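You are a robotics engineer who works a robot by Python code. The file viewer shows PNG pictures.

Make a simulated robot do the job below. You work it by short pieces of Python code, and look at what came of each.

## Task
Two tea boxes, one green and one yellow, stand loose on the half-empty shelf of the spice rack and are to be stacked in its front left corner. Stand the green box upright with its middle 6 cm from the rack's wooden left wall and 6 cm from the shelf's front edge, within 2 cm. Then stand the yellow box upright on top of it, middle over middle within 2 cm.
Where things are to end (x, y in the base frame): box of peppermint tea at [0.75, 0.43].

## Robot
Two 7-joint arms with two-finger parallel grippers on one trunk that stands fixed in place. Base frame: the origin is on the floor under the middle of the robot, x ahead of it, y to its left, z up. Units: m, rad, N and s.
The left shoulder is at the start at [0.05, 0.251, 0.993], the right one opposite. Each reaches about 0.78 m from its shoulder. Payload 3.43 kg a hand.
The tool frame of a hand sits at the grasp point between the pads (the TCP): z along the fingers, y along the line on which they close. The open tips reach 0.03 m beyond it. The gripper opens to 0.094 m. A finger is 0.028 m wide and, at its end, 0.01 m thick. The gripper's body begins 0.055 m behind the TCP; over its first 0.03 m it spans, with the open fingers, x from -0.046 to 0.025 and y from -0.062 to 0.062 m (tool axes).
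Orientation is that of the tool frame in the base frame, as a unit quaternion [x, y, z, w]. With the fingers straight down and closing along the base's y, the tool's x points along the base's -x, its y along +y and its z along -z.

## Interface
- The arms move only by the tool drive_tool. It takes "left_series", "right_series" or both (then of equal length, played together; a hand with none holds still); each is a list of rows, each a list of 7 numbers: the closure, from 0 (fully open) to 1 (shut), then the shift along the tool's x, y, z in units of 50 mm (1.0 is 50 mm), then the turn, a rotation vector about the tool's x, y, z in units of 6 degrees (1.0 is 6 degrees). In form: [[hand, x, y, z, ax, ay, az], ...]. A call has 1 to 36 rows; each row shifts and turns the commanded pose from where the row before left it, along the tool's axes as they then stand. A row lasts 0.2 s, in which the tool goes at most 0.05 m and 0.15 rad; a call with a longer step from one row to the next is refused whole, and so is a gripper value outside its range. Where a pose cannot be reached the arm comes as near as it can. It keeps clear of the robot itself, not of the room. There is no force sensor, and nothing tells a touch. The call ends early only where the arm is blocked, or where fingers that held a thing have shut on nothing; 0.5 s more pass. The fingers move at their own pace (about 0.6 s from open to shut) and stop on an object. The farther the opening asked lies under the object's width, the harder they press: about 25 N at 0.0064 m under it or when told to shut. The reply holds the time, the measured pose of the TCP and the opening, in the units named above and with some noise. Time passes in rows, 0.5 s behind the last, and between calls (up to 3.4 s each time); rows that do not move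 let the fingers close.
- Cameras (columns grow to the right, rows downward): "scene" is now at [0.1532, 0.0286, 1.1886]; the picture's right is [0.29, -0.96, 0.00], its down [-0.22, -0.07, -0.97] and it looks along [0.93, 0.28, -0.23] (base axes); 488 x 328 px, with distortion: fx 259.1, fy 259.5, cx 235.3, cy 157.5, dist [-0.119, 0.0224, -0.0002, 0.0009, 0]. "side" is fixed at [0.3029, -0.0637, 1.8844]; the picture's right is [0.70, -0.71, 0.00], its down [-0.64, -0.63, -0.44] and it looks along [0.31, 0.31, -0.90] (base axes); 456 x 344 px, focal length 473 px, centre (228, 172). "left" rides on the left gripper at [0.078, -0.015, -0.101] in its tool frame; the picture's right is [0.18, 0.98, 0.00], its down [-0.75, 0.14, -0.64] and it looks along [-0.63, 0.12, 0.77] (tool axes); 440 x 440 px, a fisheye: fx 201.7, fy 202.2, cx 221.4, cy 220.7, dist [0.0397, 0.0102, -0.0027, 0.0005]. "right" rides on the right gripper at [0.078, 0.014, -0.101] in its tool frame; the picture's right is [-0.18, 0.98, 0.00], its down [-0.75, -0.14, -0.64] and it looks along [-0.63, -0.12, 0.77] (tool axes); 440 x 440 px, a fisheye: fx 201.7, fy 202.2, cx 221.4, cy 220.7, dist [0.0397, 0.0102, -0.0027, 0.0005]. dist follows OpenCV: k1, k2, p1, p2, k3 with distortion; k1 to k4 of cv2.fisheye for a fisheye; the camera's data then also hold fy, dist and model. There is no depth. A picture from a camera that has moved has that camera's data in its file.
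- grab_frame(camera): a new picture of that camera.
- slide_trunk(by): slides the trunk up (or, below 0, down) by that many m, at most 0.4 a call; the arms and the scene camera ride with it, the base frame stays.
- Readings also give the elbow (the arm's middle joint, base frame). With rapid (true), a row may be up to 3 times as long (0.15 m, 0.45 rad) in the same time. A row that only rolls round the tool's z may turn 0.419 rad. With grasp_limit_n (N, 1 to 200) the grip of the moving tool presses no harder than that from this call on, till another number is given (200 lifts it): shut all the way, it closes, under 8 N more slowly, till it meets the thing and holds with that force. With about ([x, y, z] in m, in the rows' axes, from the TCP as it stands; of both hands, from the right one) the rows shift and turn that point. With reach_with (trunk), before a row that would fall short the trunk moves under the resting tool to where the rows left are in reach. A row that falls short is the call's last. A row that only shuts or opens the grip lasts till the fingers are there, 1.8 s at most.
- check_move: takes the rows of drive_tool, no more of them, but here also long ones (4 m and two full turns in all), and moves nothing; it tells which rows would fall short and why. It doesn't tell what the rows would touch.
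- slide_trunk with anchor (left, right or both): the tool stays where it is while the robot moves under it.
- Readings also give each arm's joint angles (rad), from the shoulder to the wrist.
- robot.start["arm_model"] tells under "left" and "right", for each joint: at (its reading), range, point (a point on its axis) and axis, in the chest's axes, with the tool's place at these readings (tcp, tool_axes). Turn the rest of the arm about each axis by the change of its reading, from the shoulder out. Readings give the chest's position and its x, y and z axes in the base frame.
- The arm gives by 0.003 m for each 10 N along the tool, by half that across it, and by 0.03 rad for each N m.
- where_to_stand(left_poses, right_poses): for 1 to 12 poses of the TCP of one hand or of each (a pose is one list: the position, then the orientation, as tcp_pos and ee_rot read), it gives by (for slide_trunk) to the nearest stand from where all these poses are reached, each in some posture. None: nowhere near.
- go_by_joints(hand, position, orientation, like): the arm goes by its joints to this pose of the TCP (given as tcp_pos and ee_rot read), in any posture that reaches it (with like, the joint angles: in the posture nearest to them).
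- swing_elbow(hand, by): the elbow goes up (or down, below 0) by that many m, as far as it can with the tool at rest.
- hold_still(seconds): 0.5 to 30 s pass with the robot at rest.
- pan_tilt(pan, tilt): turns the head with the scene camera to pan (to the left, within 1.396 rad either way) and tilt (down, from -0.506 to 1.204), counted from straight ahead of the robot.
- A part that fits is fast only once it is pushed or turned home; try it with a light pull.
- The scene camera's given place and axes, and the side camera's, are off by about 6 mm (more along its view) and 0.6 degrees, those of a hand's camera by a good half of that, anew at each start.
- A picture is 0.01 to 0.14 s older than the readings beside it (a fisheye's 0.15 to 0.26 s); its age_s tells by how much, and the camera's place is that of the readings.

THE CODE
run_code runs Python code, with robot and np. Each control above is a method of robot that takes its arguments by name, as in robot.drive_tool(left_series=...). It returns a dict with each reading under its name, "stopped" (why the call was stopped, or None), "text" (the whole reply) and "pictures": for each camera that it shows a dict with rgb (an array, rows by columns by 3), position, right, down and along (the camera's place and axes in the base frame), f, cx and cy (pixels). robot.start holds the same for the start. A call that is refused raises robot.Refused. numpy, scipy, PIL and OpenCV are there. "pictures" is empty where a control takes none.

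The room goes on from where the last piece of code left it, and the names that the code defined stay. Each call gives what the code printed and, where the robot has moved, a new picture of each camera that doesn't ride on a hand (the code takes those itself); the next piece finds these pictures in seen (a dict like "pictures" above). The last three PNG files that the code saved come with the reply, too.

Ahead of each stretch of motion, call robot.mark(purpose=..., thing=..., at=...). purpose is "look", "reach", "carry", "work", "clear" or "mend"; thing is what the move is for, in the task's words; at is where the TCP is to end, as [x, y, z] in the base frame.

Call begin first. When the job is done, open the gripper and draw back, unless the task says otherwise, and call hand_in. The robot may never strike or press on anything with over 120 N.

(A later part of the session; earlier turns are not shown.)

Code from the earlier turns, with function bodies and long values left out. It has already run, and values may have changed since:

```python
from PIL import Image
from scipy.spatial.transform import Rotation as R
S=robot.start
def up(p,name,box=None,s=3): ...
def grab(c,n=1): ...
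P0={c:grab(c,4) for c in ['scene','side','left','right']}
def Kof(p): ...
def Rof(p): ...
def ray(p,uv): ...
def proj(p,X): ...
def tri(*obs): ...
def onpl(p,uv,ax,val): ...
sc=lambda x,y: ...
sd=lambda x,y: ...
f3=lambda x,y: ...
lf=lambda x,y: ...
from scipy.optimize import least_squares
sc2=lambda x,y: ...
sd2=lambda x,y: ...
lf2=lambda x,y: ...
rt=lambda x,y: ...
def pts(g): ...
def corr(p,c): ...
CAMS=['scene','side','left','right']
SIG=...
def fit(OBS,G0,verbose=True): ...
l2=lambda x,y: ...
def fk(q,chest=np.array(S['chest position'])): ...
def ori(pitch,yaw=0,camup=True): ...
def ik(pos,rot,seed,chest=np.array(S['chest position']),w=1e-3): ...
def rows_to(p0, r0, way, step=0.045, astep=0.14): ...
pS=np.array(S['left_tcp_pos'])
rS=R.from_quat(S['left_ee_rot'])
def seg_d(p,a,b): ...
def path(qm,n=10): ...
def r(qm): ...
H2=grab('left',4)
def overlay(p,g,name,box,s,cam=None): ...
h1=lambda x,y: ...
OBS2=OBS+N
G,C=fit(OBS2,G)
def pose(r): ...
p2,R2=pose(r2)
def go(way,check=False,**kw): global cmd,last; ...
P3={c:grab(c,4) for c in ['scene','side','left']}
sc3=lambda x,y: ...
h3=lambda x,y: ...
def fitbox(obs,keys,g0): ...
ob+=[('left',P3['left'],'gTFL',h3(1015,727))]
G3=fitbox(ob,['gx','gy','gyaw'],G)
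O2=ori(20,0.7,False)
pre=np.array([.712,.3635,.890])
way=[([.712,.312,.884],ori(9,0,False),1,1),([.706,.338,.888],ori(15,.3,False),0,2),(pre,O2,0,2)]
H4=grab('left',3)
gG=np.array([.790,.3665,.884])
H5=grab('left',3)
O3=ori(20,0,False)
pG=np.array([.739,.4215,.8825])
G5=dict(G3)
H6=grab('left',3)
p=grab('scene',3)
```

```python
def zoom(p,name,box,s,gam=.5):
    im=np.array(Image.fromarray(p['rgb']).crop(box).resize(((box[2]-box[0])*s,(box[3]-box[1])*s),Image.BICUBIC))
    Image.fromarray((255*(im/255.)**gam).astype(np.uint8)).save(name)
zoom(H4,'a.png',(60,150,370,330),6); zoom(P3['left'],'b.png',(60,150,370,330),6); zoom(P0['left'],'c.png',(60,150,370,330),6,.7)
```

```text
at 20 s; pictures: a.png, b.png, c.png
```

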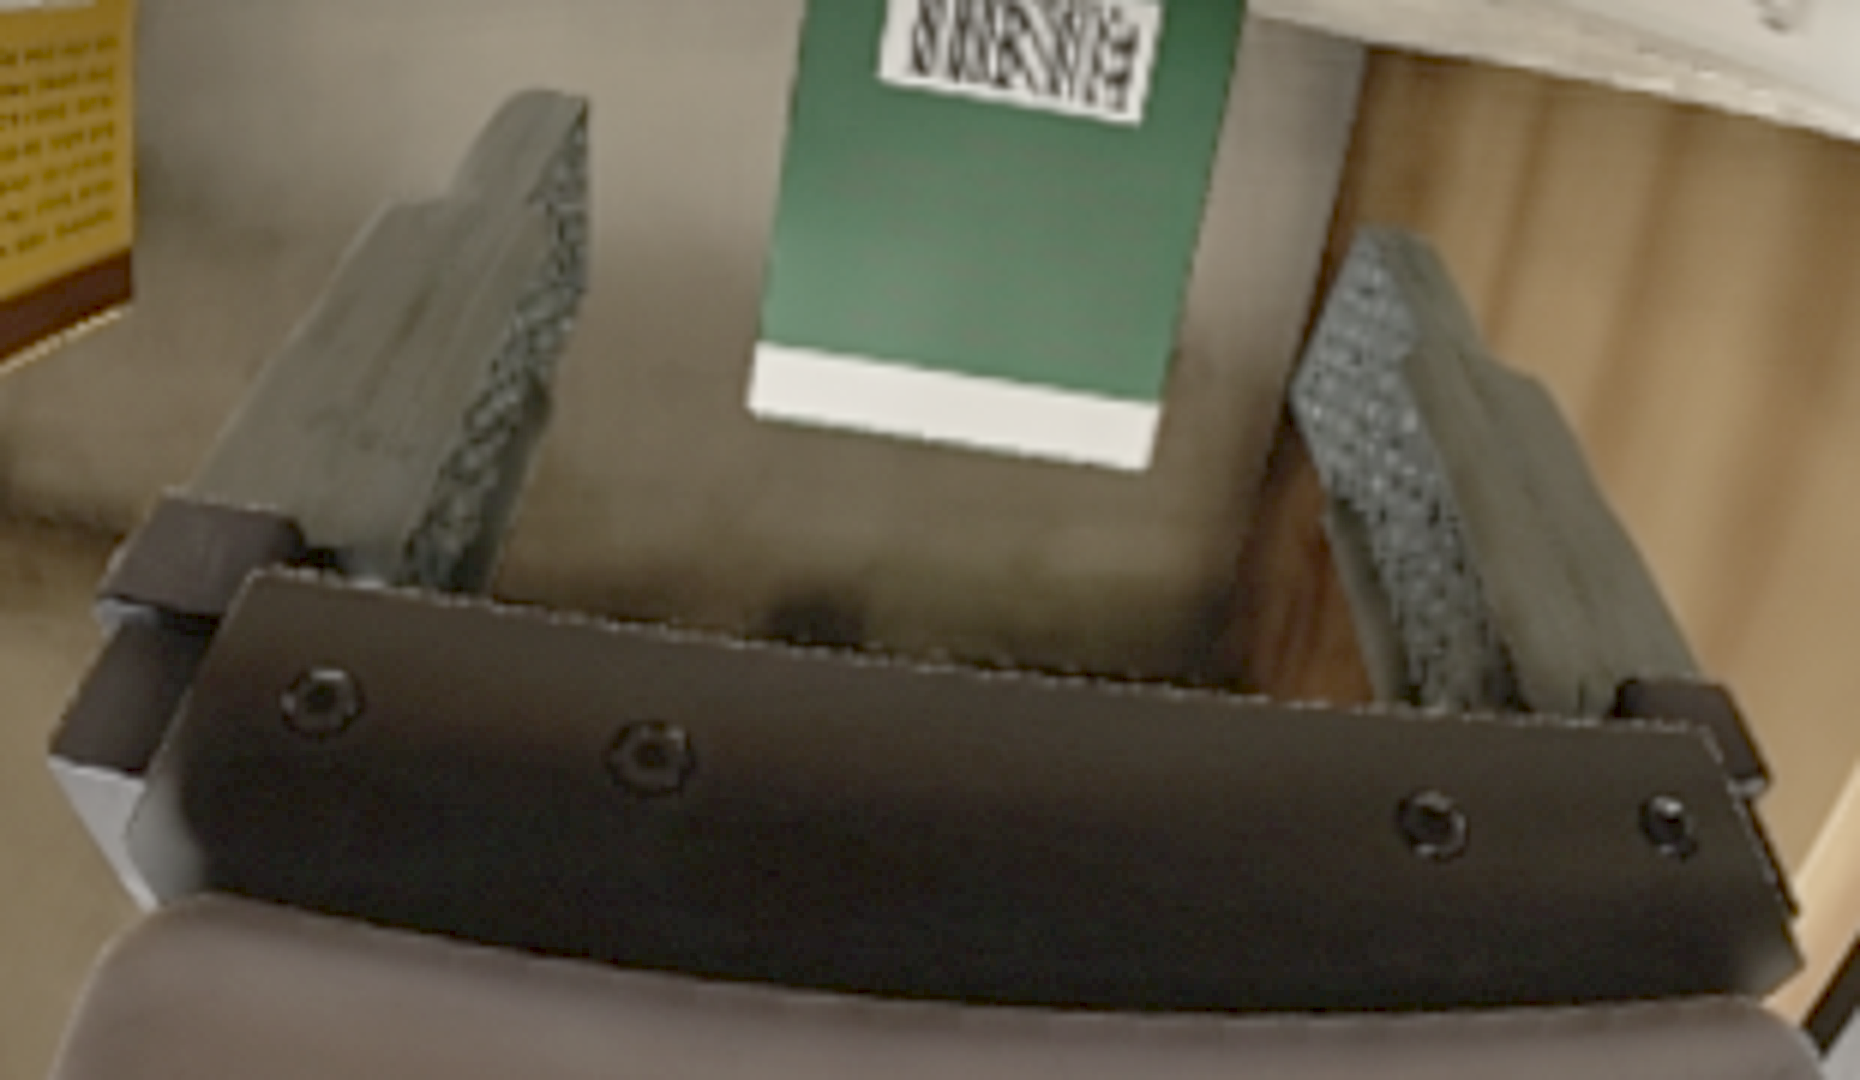

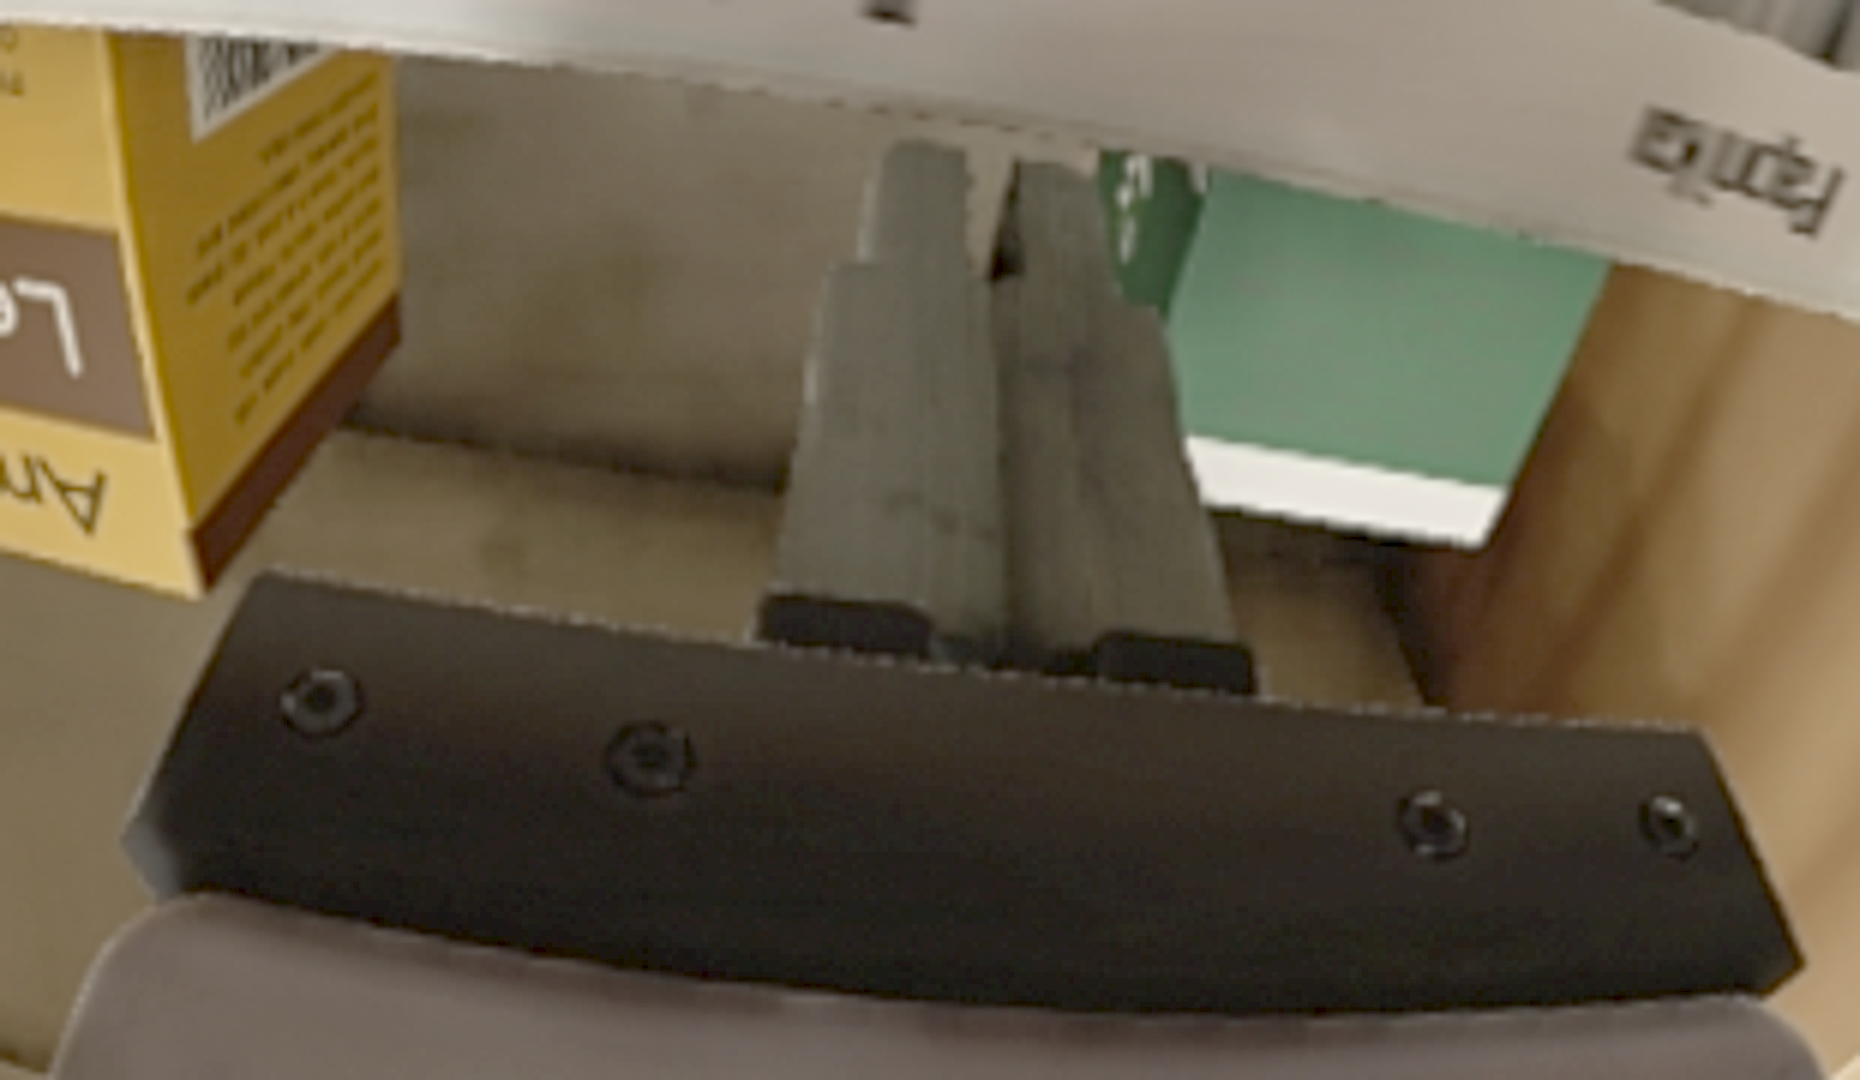

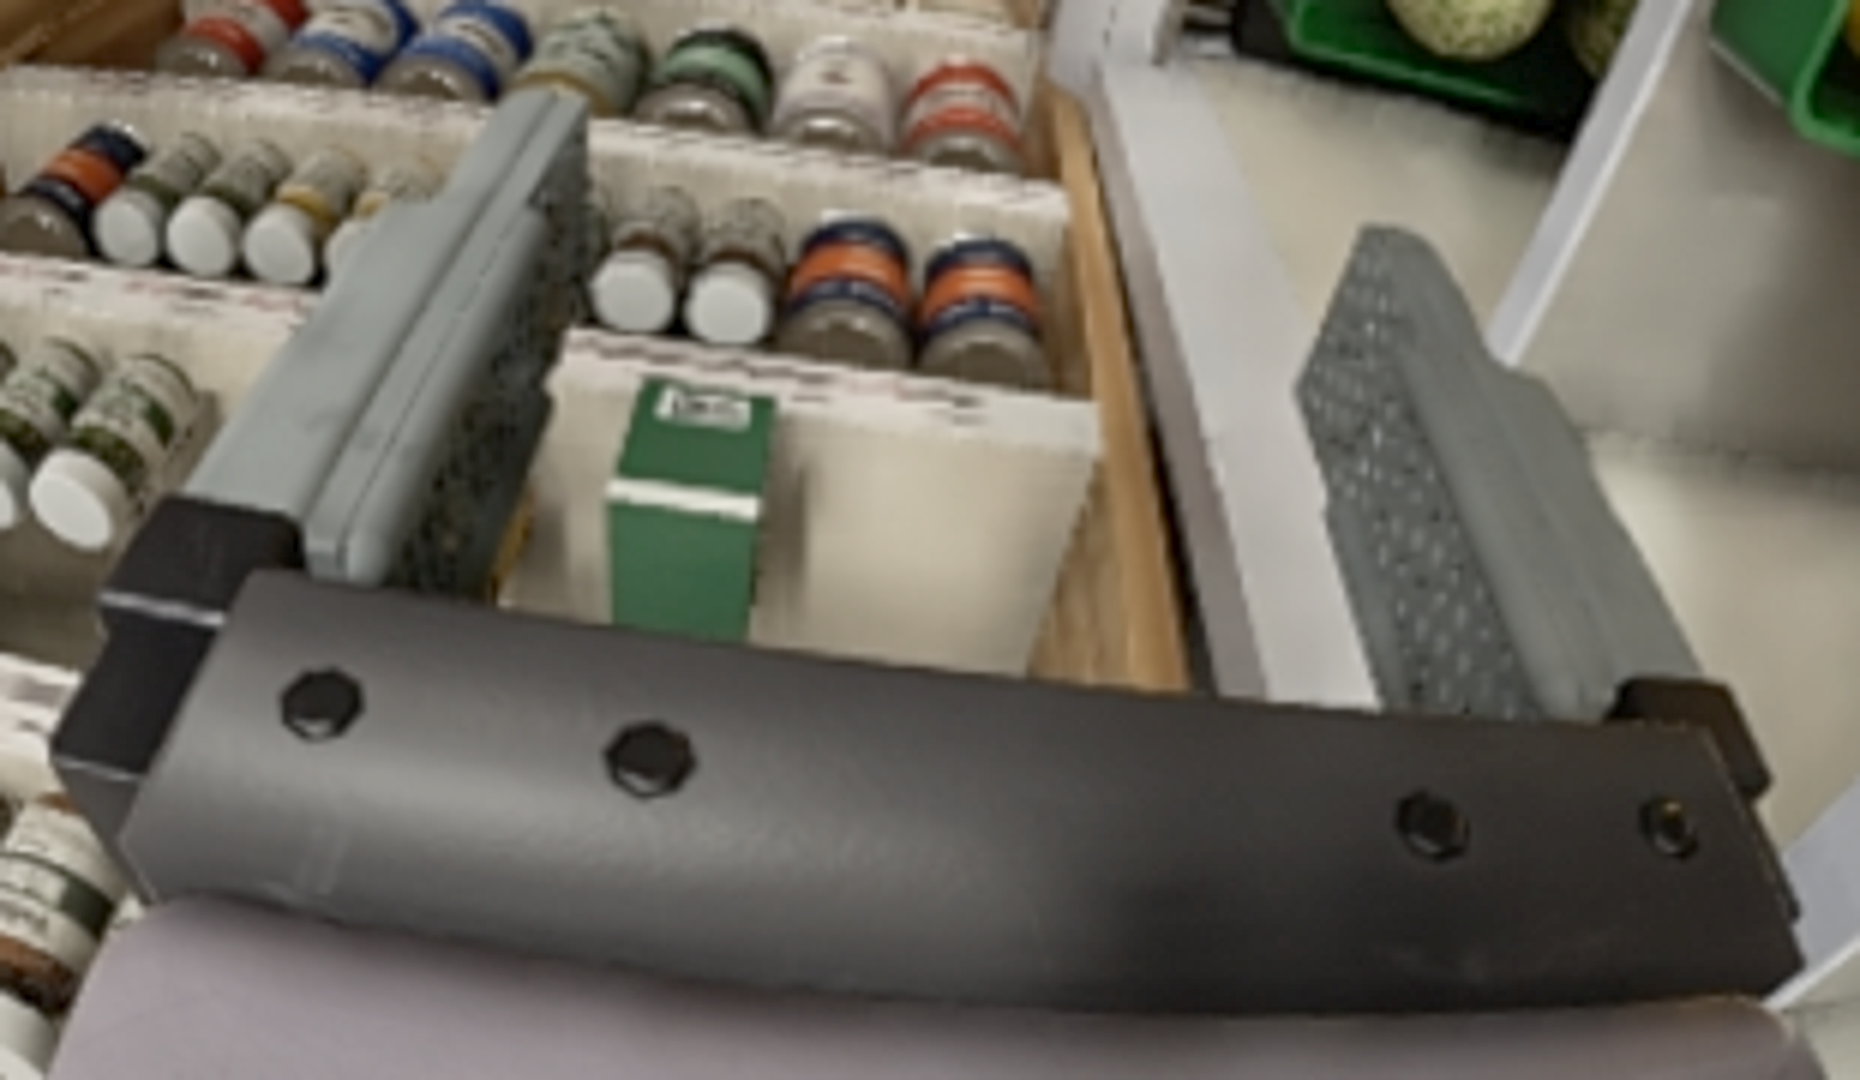

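```python
z6=lambda x,y:(60+x/6-.5,150+y/6-.5)
# nominal camera in tool frame
p6,R6=pose(last)
def cam_in_tool(H,p,Rr):
    q=dict(H); q['position']=Rr.inv().apply(np.array(H['position'])-p); M=Rr.inv().as_matrix()@Rof(H); q['right'],q['down'],q['along']=M.T; return q
CT=cam_in_tool(H6,p6,R6); print(CT['position'],Rof(CT)); 
CT2=cam_in_tool(H2,p2,R2); print(CT2['position'],Rof(CT2))
CT0=cam_in_tool(S['pictures']['left'],pS,rS); print(CT0['position'],Rof(CT0))
# symmetric features: name -> list of (halfopen, sign, uv)
FE={'tip':[(.047,-1,z6(587,97)),(.047,1,z6(1362,225)),(0,-1,z6(965,147)),(0,1,z6(1018,157))],
'step':[(.047,-1,z6(388,207)),(.047,1,z6(1540,379)),(0,-1,z6(830,264)),(0,1,z6(1158,308))],
'blk':[(.047,-1,z6(163,496)),(.047,1,z6(1724,685)),(0,-1,z6(762,592)),(0,1,z6(1252,645))],
's1':[(0,-1,z6(321,703)),(0,1,z6(1669,824))],'s2':[(0,-1,z6(650,758)),(0,1,z6(1432,824))],'bc':[(0,-1,z6(254,570)),(0,1,z6(1703,730))]}
F0={'tip':[.012,.003,.03],'step':[.013,.016,.005],'blk':[.013,.017,-.04],'s1':[.02,.038,-.063],'s2':[.02,.022,-.063],'bc':[.018,.046,-.055]}
OBS3=OBS2+[('left',P3['left'],'yTFL',z6(201,598)),('left',P3['left'],'yTBL',z6(402,340))]
OBS3+=[(c,p,'m'+k[1:],uv) for c,p,k,uv in ob]
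OBS3+=[('left',H4,k,v) for k,v in dict(mTFR=z6(748,413),mTFL=z6(1147,472),mBFR=f3(591,399),mBFL=f3(805,435),yTFL=f3(120,665),yTBL=z6(132,303),yBFL=f3(108,363),yBBL=f3(251,373),shelfFL=f3(1219,556),shelfFLbot=f3(1253,421)).items()]
OBS3+=[('left',H6,k,v) for k,v in dict(shelfFL=f3(1140,534),shelfFLbot=f3(1183,315),yTBL=f3(60,622),yBBL=f3(50,392),nBFR=f3(533,389),nBFL=f3(913,464)).items()]
def pts2(g):
    o=pts(g)
    for c in 'mnk':
        if c+'x' in g:
            h=dict(g); h.update(gx=g[c+'x'],gy=g[c+'y'],gyaw=g.get(c+'yaw',0))
            o.update({c+k[1:]:v for k,v in pts(h).items() if k[0]=='g'})
    return o
def fit2(OBS,G0,gw=None):
    keys=list(G0); ids=[]
    for c,p,k,uv in OBS:
        if c=='left' and id(p) not in ids: ids.append(id(p))
    nk=len(keys)
    def unp(x):
        g=dict(zip(keys,x[:nk])); C={c:x[nk+6*i:nk+6*i+6] for i,c in enumerate(CAMS)}
        D={j:x[nk+24+6*i:nk+30+6*i] for i,j in enumerate(ids)}; F=dict(zip(FE,x[nk+24+6*len(ids):].reshape(-1,3))); return g,C,D,F
    def res(x):
        g,C,D,F=unp(x); P=pts2(g); r=[]; cache={}
        for c,p,k,uv in OBS:
            if id(p) not in cache: cache[id(p)]=corr(p,C[c]+D.get(id(p),0))
            r+=list((proj(cache[id(p)],P[k])[0]-uv)/0.5)
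        ct=corr(CT,C['left'])
        for k in FE:
            for h,sg,uv in FE[k]: r+=list((proj(ct,[F[k][0],sg*(h+F[k][1]),F[k][2]])[0]-uv)/.5)
        r+=[(F['tip'][2]-.03)/.001,(F['tip'][0]-.013)/.002]
        if gw: r+=[(g['gw']-gw)/.0003]
        for c in CAMS: r+=list(C[c]/SIG[c])
        for j in ids: r+=list(D[j]/[.002,.002,.002,.005,.005,.005])
        return np.array(r)
    s=least_squares(res,np.r_[[G0[k] for k in keys],np.zeros(24+6*len(ids)),np.ravel(list(F0.values()))],x_scale=.01,max_nfev=15)
    g,C,D,F=unp(s.x); sd_=np.sqrt(np.diag(np.linalg.pinv(s.jac.T@s.jac)))
    print('cost',s.cost,'; '.join(f'{k} {g[k]:.4f}+-{e:.4f}' for k,e in zip(keys,sd_))); print(C['left']); print(np.array(list(D.values()))); print(F)
    for i,(c,p,k,uv) in enumerate(OBS):
        if np.abs(s.fun[2*i:2*i+2]).max()>2: print(c,k,s.fun[2*i:2*i+2]*.5)
    return g,C,D,F
Gi=dict(G); Gi.update(mx=.803,my=.364,myaw=0,nx=.754,ny=.421)
G6,C6,D6,F6=fit2(OBS3,Gi)
```

```text
[ 0.0782 -0.0156 -0.1016] [[ 0.1838 -0.7536 -0.6311]
 [ 0.983   0.1398  0.1194]
 [-0.0018 -0.6423  0.7665]]
[ 0.0769 -0.0151 -0.1001] [[ 0.1836 -0.7517 -0.6335]
 [ 0.983   0.1417  0.1167]
 [ 0.002  -0.6441  0.7649]]
[ 0.0763 -0.0146 -0.102 ] [[ 0.1843 -0.754  -0.6305]
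 [ 0.9829  0.143   0.1163]
 [ 0.0024 -0.6412  0.7674]]
cost 80.93839129981998 sx 0.6903+-0.0016; sy 0.4839+-0.0012; sz 0.8423+-0.0016; syaw -0.0004+-0.0027; sw 0.7177+-0.0030; sd 0.2316+-0.0031; lip 0.0348+-0.0004; uz 1.0724+-0.0015; gx 0.7262+-0.0017; gy 0.3088+-0.0010; gyaw -0.0063+-0.0073; gl 0.0828+-0.0016; gw 0.0597+-0.0004; gh 0.0742+-0.0004; yx 0.7412+-0.0016; yy 0.1807+-0.0012; yyaw 0.0565+-0.0065; yl 0.0587+-0.0007; yw 0.0875+-0.0007; yh 0.0731+-0.0004; mx 0.7987+-0.0019; my 0.3653+-0.0011; myaw 0.0359+-0.0132; nx 0.7514+-0.0019; ny 0.4219+-0.0011
[ 0.0002 -0.     -0.0009 -0.0019  0.0017  0.0042]
[[ 0.0018 -0.0022 -0.0001  0.0058  0.0014  0.001 ]
 [-0.0011 -0.0003 -0.0013  0.0012 -0.0007  0.0065]
 [ 0.0029 -0.0006 -0.0001 -0.0024 -0.0021  0.0002]
 [-0.0001  0.0005  0.0028  0.0013 -0.0012 -0.0035]
 [-0.0042 -0.0022  0.0001 -0.0084  0.0007 -0.0021]
 [-0.0011  0.0023  0.0024  0.0013  0.0032  0.0004]]
{'tip': array([0.012 , 0.0031, 0.0312]), 'step': array([0.0122, 0.0171, 0.0012]), 'blk': array([ 0.0138,  0.0183, -0.0448]), 's1': array([ 0.0242,  0.041 , -0.0666]), 's2': array([ 0.0241,  0.0225, -0.0667]), 'bc': array([ 0.0233,  0.049 , -0.0578])}
side yTFR [ 0.5097 -1.0843]
left mBFL [0.5239 1.4687]
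left shelfFLbot [ 0.0073 -1.1249]
left shelfFL [ 0.1528 -1.0654]
at 20 s; pictures: none, as the robot has not moved
```

```python
G,C=G6,C6
pts_old=pts
OY=ori(9,3,False)
dY=R.from_euler('z',3,degrees=True).apply([1,0,0])
cY=np.array([.7425,.1800,.879])
robot.mark(purpose='clear',thing='green tea box',at=[.662,.4205,.892])
go([(pG,O3,.19,1),([.715,.421,.885],O3,.19,1),([.662,.4205,.892],O3,.19,2)])
H7=grab('left',3)
robot.mark(purpose='reach',thing='yellow tea box',at=cY.tolist())
go([([.645,.385,.892],ori(18,0,False),0,1),([.632,.21,.883],ori(10,2.7,False),0,4),(cY-.105*dY,OY,0,2),(cY-.072*dY,OY,0,2)])
H8=grab('left',4)
G7=dict(G); G7.update(gx=G['nx'],gy=G['ny'],gyaw=0)
overlay(H7,G7,'a.png',(0,0,440,440),3,'left'); overlay(H8,G7,'b.png',(100,100,340,280),7,'left')
P8={c:grab(c,3) for c in ('scene','side')}
overlay(P8['scene'],G7,'c.png',(125,170,285,260),9,'scene')
```

```text
stopped None pos [0.6615 0.4225 0.8935] err [-0.0005  0.002   0.0015] rot err [ 0.0939 -0.2094  0.0657] w 0.0759 [1.388, 1.077, -1.433, 1.44, 0.667, -0.469, 0.89] [0.206, 0.5028, 0.9668] [-0.0, 0.0012, 0.9938]
stopped None pos [0.6701 0.1748 0.8782] err [-0.0005 -0.0014 -0.0008] rot err [ 0.2138  0.0888 -0.2545] w 0.0939 [1.222, 0.545, -1.347, 1.532, -0.096, -1.012, 1.438] [0.3021, 0.3878, 0.9061] [-0.0007, -0.0, 0.9932]
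at 24 s; pictures: scene, side, a.png, b.png, c.png
```

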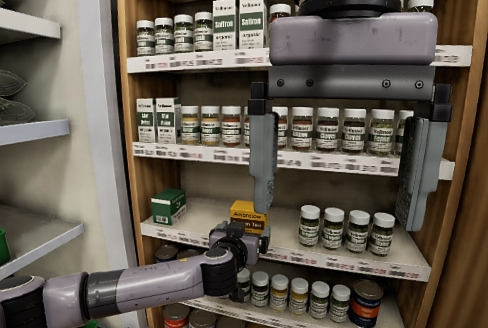

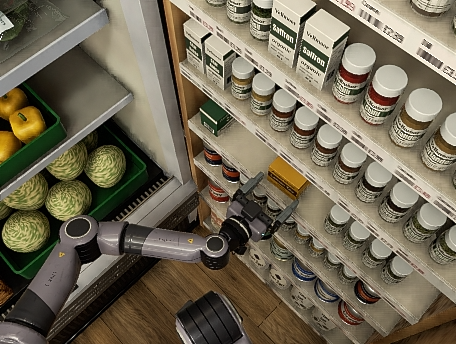

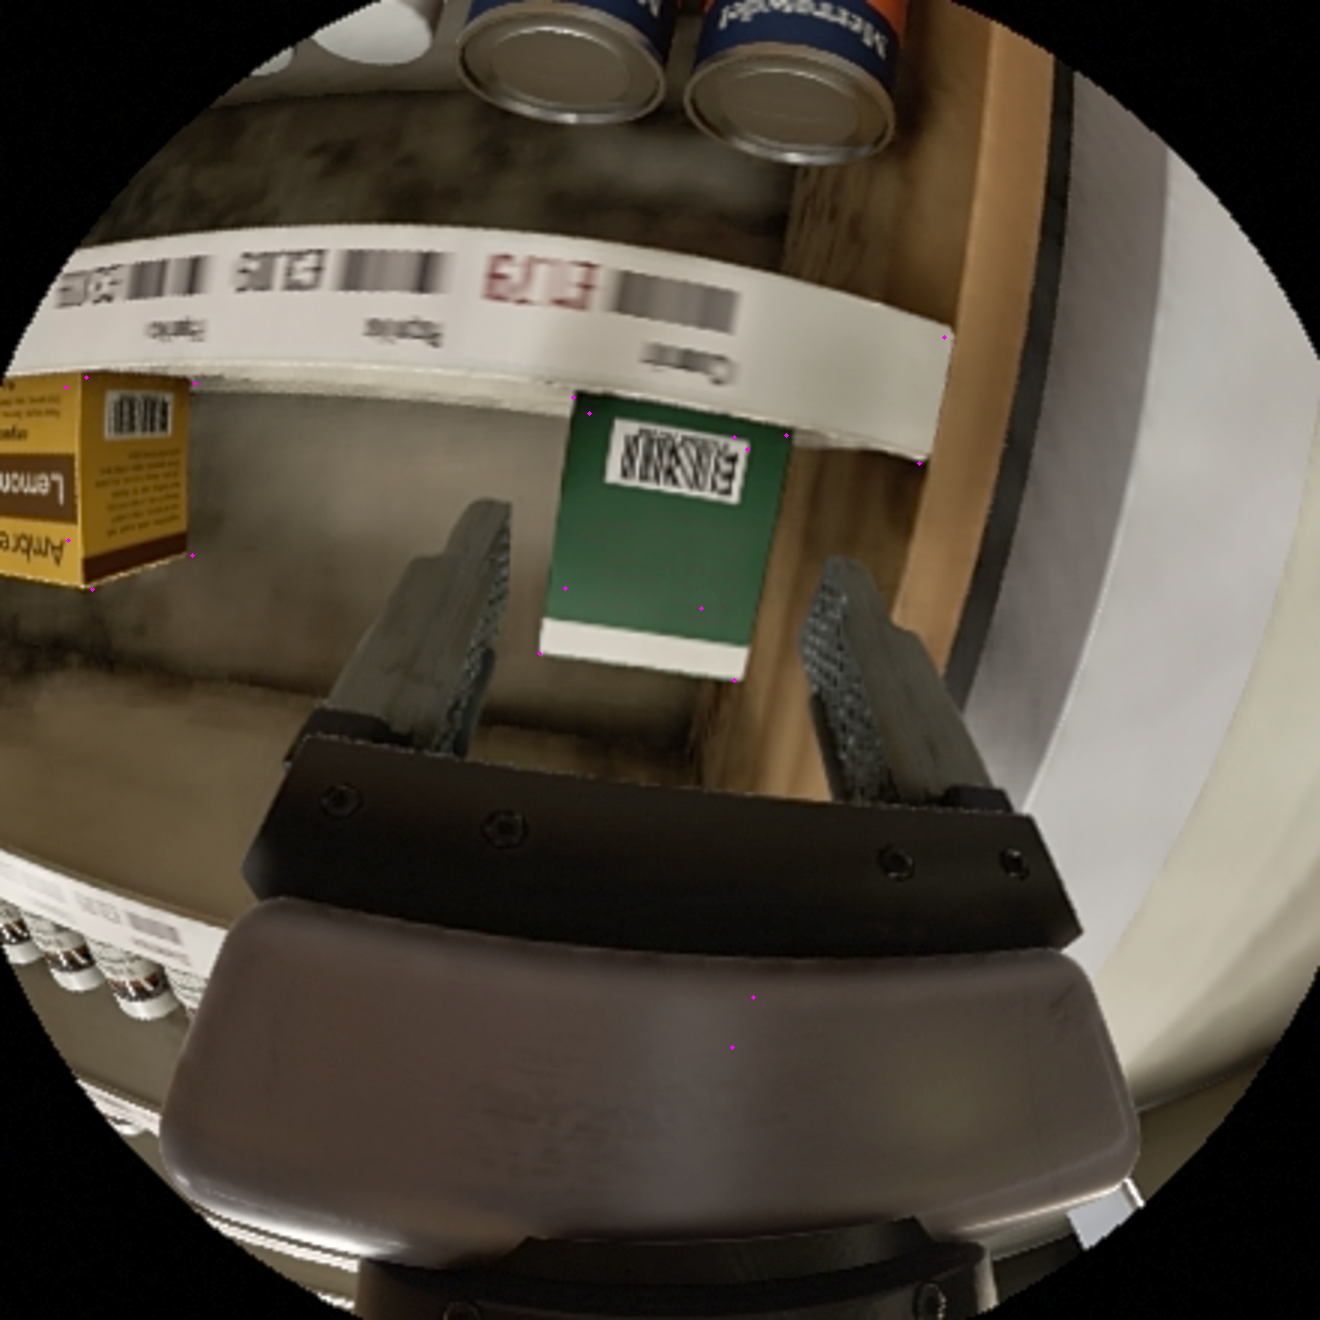

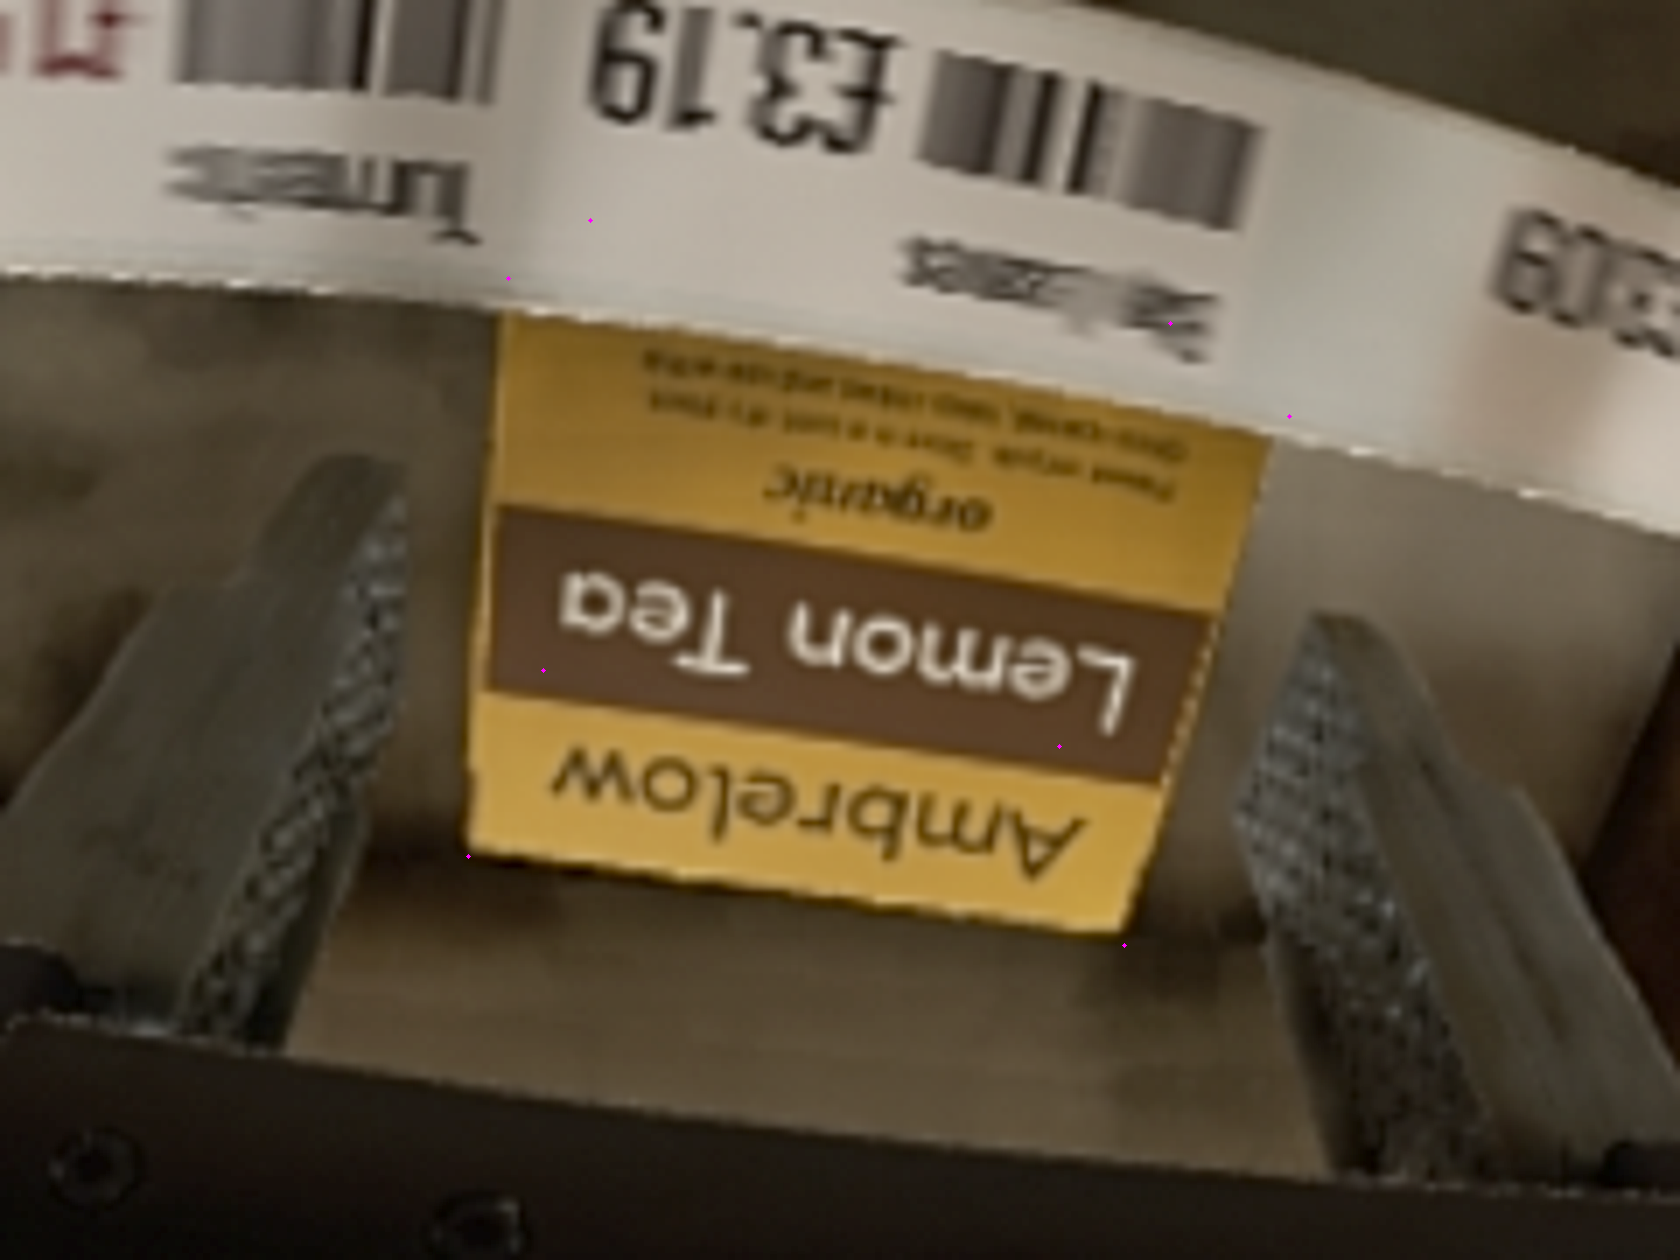

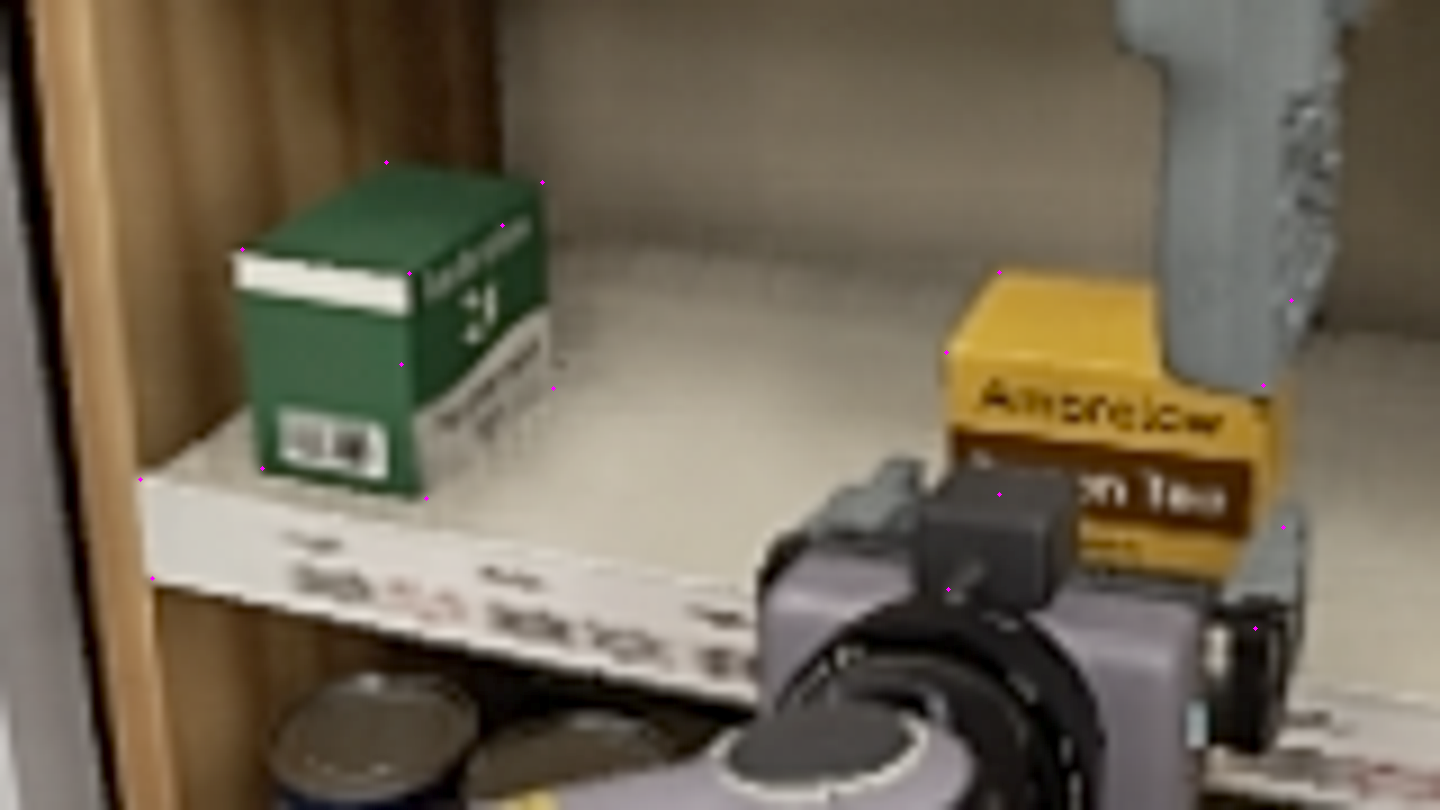

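```python
ct=corr(CT,C['left'])
z7=lambda x,y:(100+x/7-.5,100+y/7-.5)
def yellow_in_tool(TR,TL,ER,EL,w,pitch=9):
    # level frame at TCP: x forward, y left, z up
    Lv=ori(pitch,0,False); q=dict(ct); q['position']=Lv.apply(ct['position']); q['right'],q['down'],q['along']=(Lv.as_matrix()@Rof(ct)).T
    def res(x):
        cx,cy,zt,yaw,roll=x; Rb=R.from_euler('zx',[yaw,roll]); c=np.array([cx,cy,0]); r=[]
        for sg,T,E in ((-1,TR,ER),(1,TL,EL)):
            X=c+Rb.apply([0,sg*w/2,zt])
            if T is not None: r+=list(proj(q,X)[0]-T)
            for e in E:
                o,d=ray(q,e); n=np.cross(X-o,Rb.apply([0,0,1])); r.append(200*d@n/np.linalg.norm(n))
        r+=[roll/.01*.5]
        if TR is None: r+=[(zt-.037)*100,yaw*100]
        return r
    s=least_squares(res,[.04,0,.04,0,0],x_scale=.01); print('w',w,'front x,y,ztop',s.x[:3],'yaw,roll deg',np.degrees(s.x[3:]),'res',np.round(s.fun,2))
for w in (.0875,.089,.091): yellow_in_tool(z7(466,853),z7(1126,940),[z7(500,312),z7(471,690)],[z7(1272,433),z7(1175,785)],w)
for uv in (z7(404,463),z7(1308,612)):
    o,d=ray(ct,uv); print(o+d*(.0312-o[2])/d[2])
overlay(P8['side'],G7,'a.png',(185,90,335,250),8,'side')
```

```text
w 0.0875 front x,y,ztop [0.0398 0.0003 0.037 ] yaw,roll deg [ 0.6555 -0.6127] res [ 0.04  0.   -0.22  0.21 -0.36 -0.12  0.61 -0.31 -0.53]
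w 0.089 front x,y,ztop [0.0425 0.0006 0.0387] yaw,roll deg [ 0.6555 -0.6127] res [ 0.04  0.   -0.22  0.21 -0.36 -0.12  0.61 -0.31 -0.53]
w 0.091 front x,y,ztop [0.046 0.001 0.041] yaw,roll deg [ 0.6555 -0.6127] res [ 0.04  0.   -0.22  0.21 -0.36 -0.12  0.61 -0.31 -0.53]
[ 0.012  -0.0503  0.0312]
[0.0116 0.0495 0.0312]
at 24 s; pictures: a.png
```

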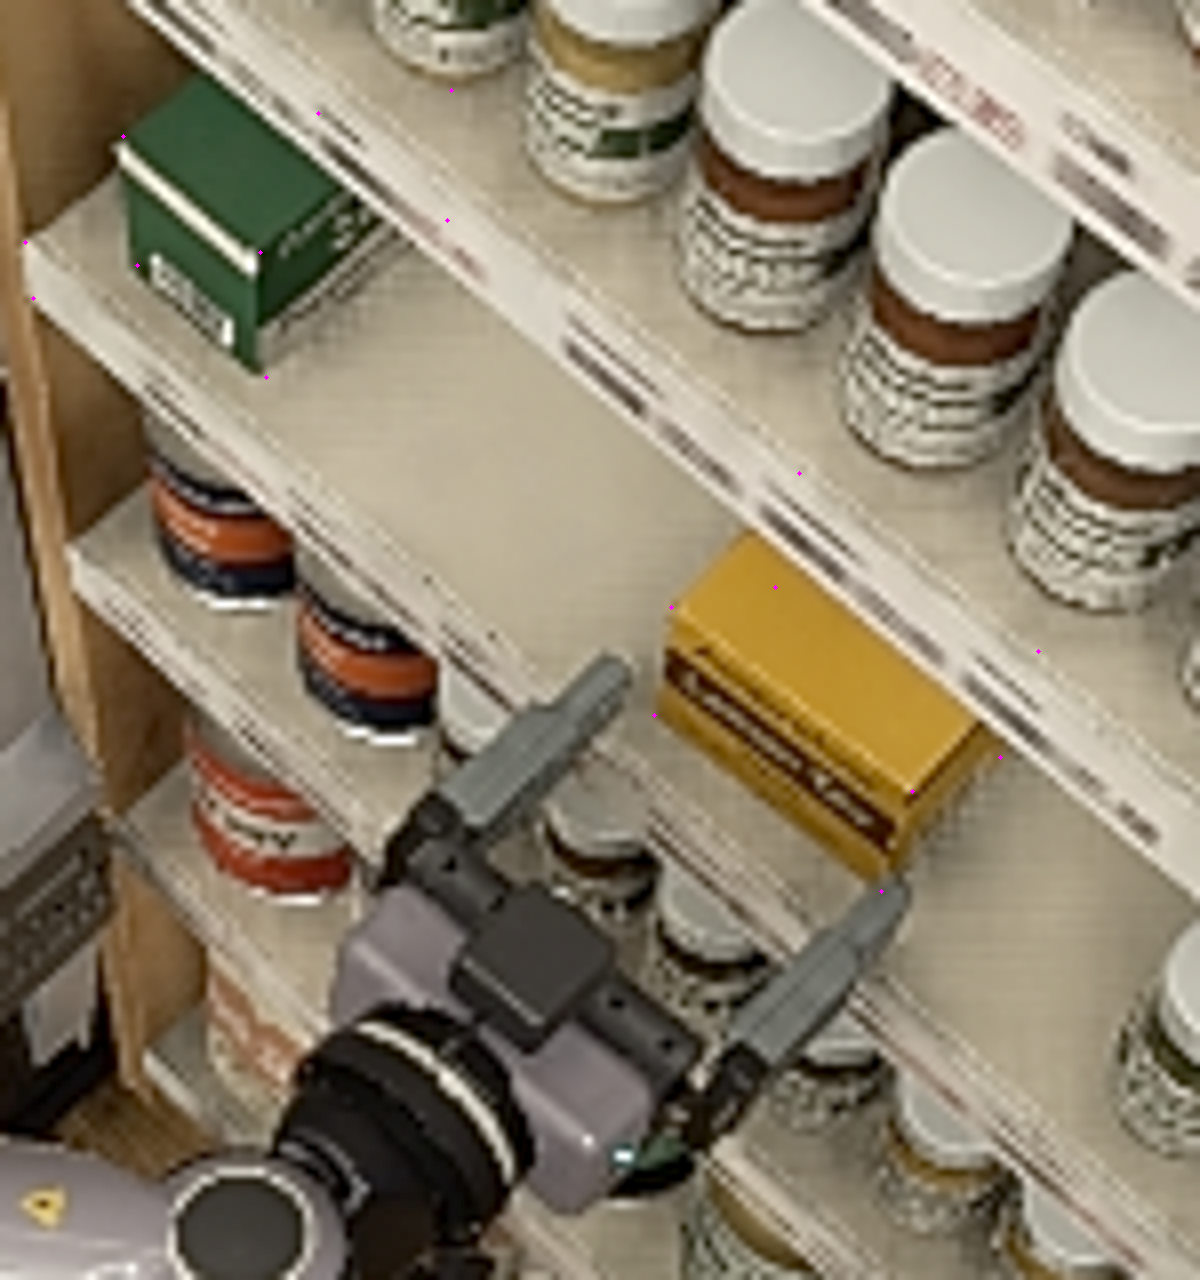

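```python
nY=np.array([-dY[1],dY[0],0])
go([(cY-.038*dY+.0008*nY,OY,0,4)])
H9=grab('left',4); overlay(H9,G7,'a.png',(100,100,340,280),7,'left')
p=grab('side',3); overlay(p,G7,'b.png',(230,130,330,240),10,'side')
```

```text
stopped None pos [0.7043 0.1794 0.8798] err [-0.0002  0.0006  0.0008] rot err [ 0.2882  0.0908 -0.3416] w 0.0939 [1.244, 0.48, -1.332, 1.354, -0.084, -0.899, 1.417] [0.3096, 0.3709, 0.9075] [-0.0007, -0.0, 0.9932]
at 25 s; pictures: scene, side, a.png, b.png
```

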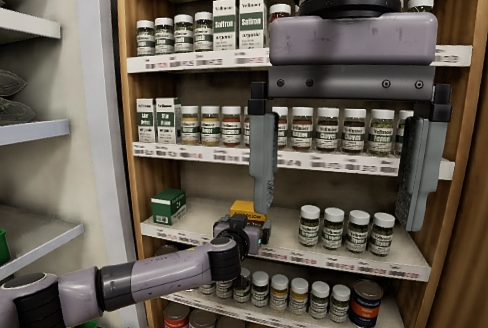

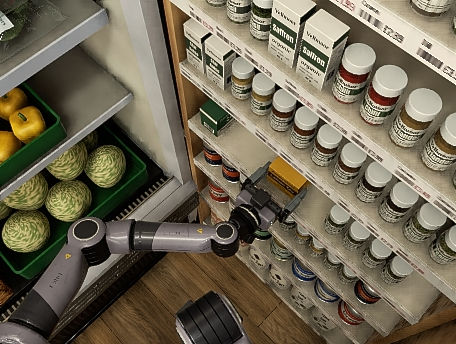

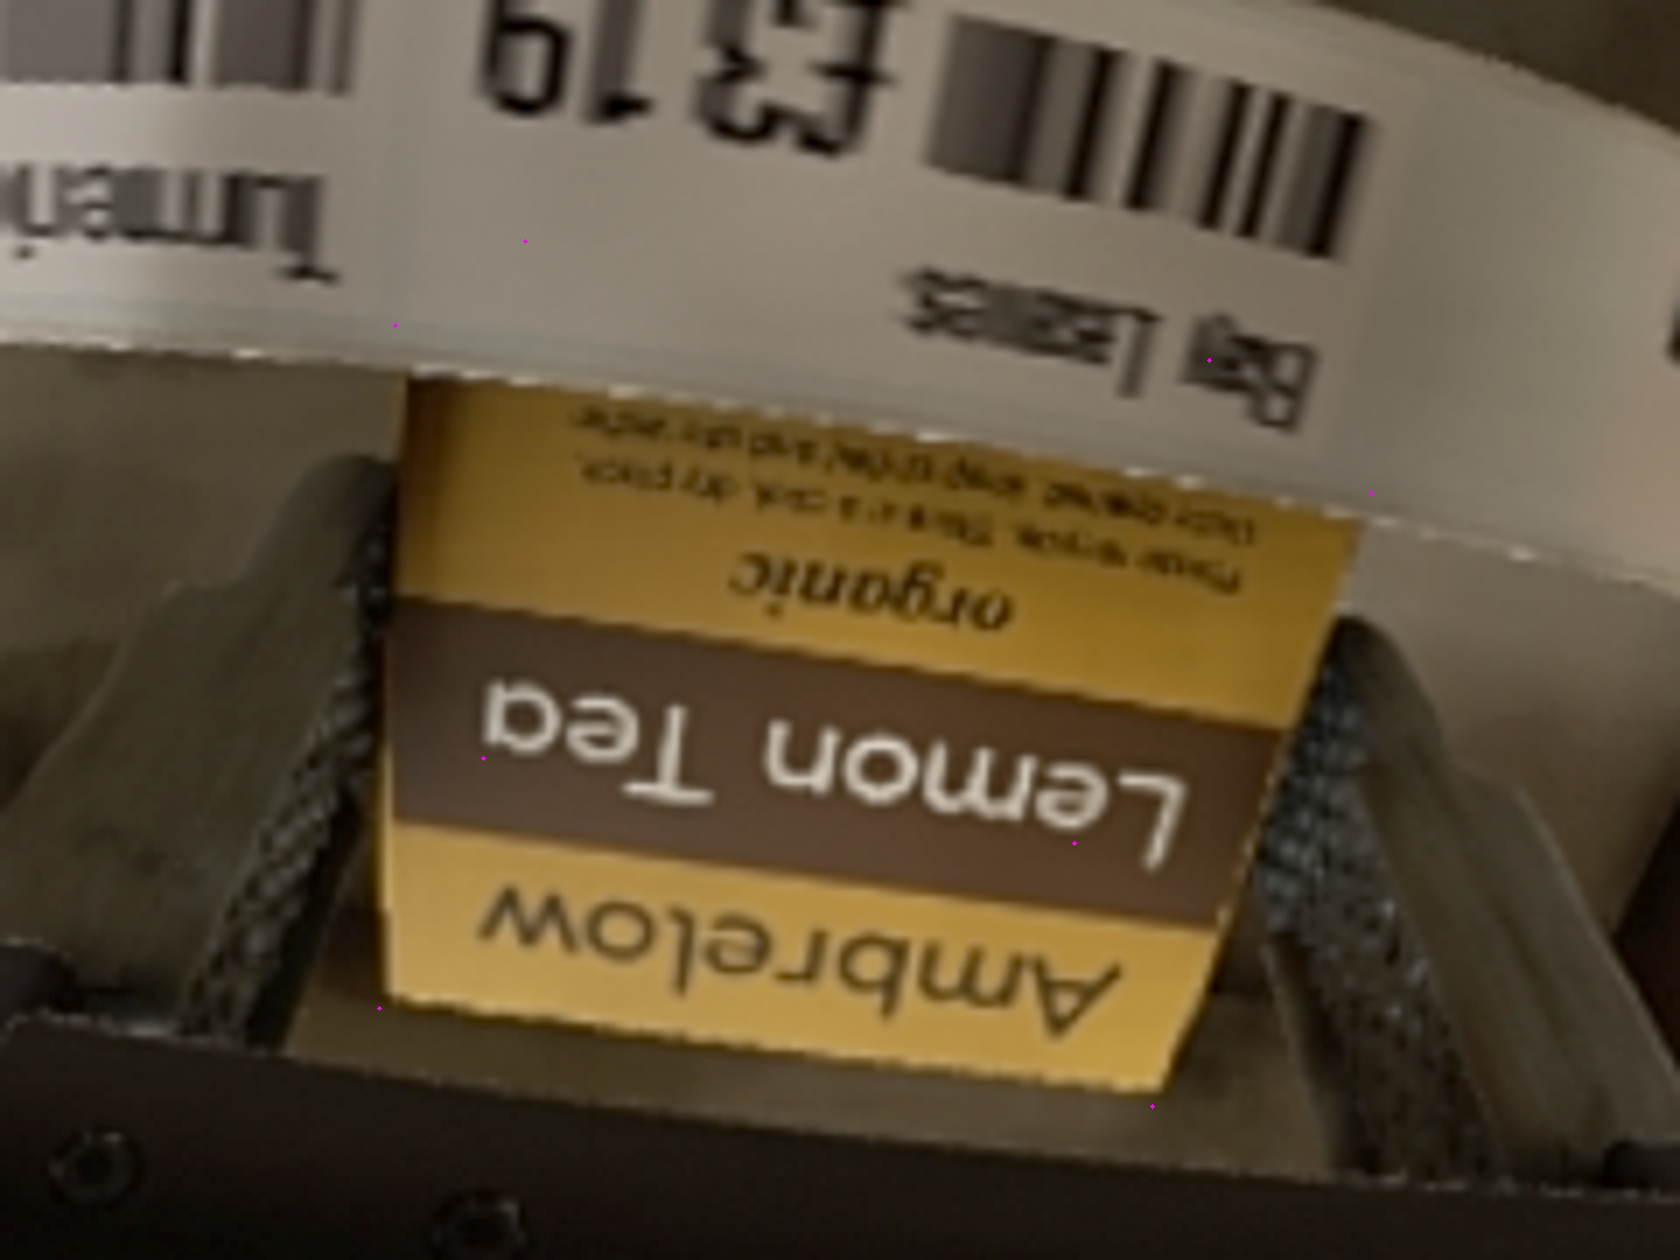

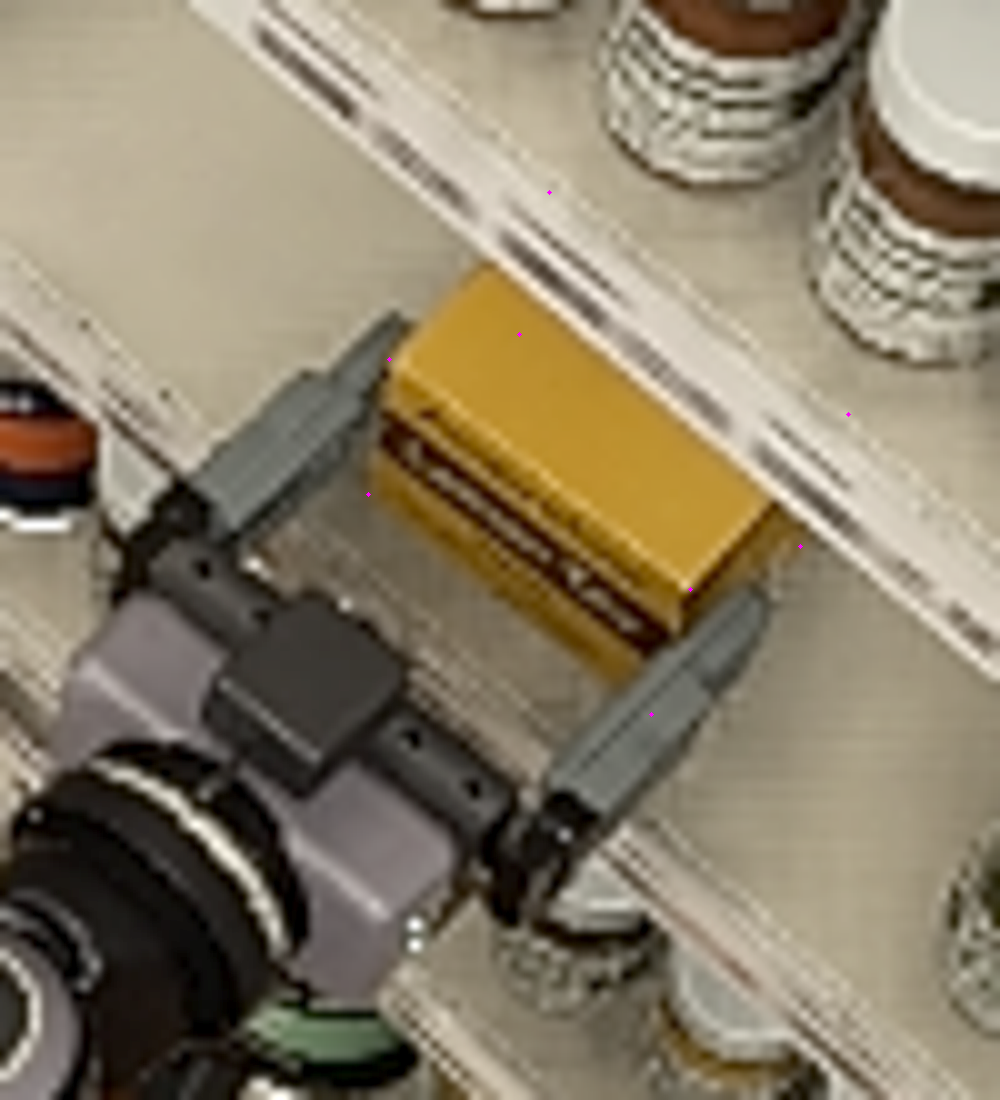

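```python
for w in (.0875,.089,.091): yellow_in_tool(z7(384,1000),z7(1162,1095),[z7(405,372),z7(380,820)],[z7(1366,520),z7(1230,928)],w)
```

```text
w 0.0875 front x,y,ztop [ 0.0059 -0.0017  0.0353] yaw,roll deg [-0.1071  0.0241] res [ 0.02 -0.   -0.47  0.52 -0.08 -0.03  0.49 -0.47  0.02]
w 0.089 front x,y,ztop [ 0.0079 -0.0014  0.037 ] yaw,roll deg [-0.1071  0.0241] res [ 0.02 -0.   -0.47  0.52 -0.08 -0.03  0.49 -0.47  0.02]
w 0.091 front x,y,ztop [ 0.0106 -0.0011  0.0392] yaw,roll deg [-0.1071  0.0241] res [ 0.02 -0.   -0.47  0.52 -0.08 -0.03  0.49 -0.47  0.02]
at 25 s; pictures: none, as the robot has not moved
```

```python
gY=cY-.008*dY-.0006*nY
go([(cY-.031*dY-.0003*nY,OY,0,1),(gY,OY,0,3),(gY,OY,1,1)],grasp_limit_n=12)
pYg,RYg=pose(last)
H10=grab('left',4); overlay(H10,G7,'a.png',(100,100,340,280),7,'left')
p=grab('side',3); overlay(p,G7,'b.png',(185,90,335,250),8,'side')
p=grab('scene',3); overlay(p,G7,'c.png',(125,170,285,260),9,'scene')
```

```text
stopped None pos [0.7352 0.1794 0.8793] err [0.0007 0.0004 0.0003] rot err [0.254  0.0155 0.2322] w 0.0909 [1.278, 0.396, -1.342, 1.162, -0.08, -0.801, 1.424] [0.3219, 0.3471, 0.9159] [-0.0006, -0.0, 0.9936]
at 28 s; pictures: scene, side, a.png, b.png, c.png
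```

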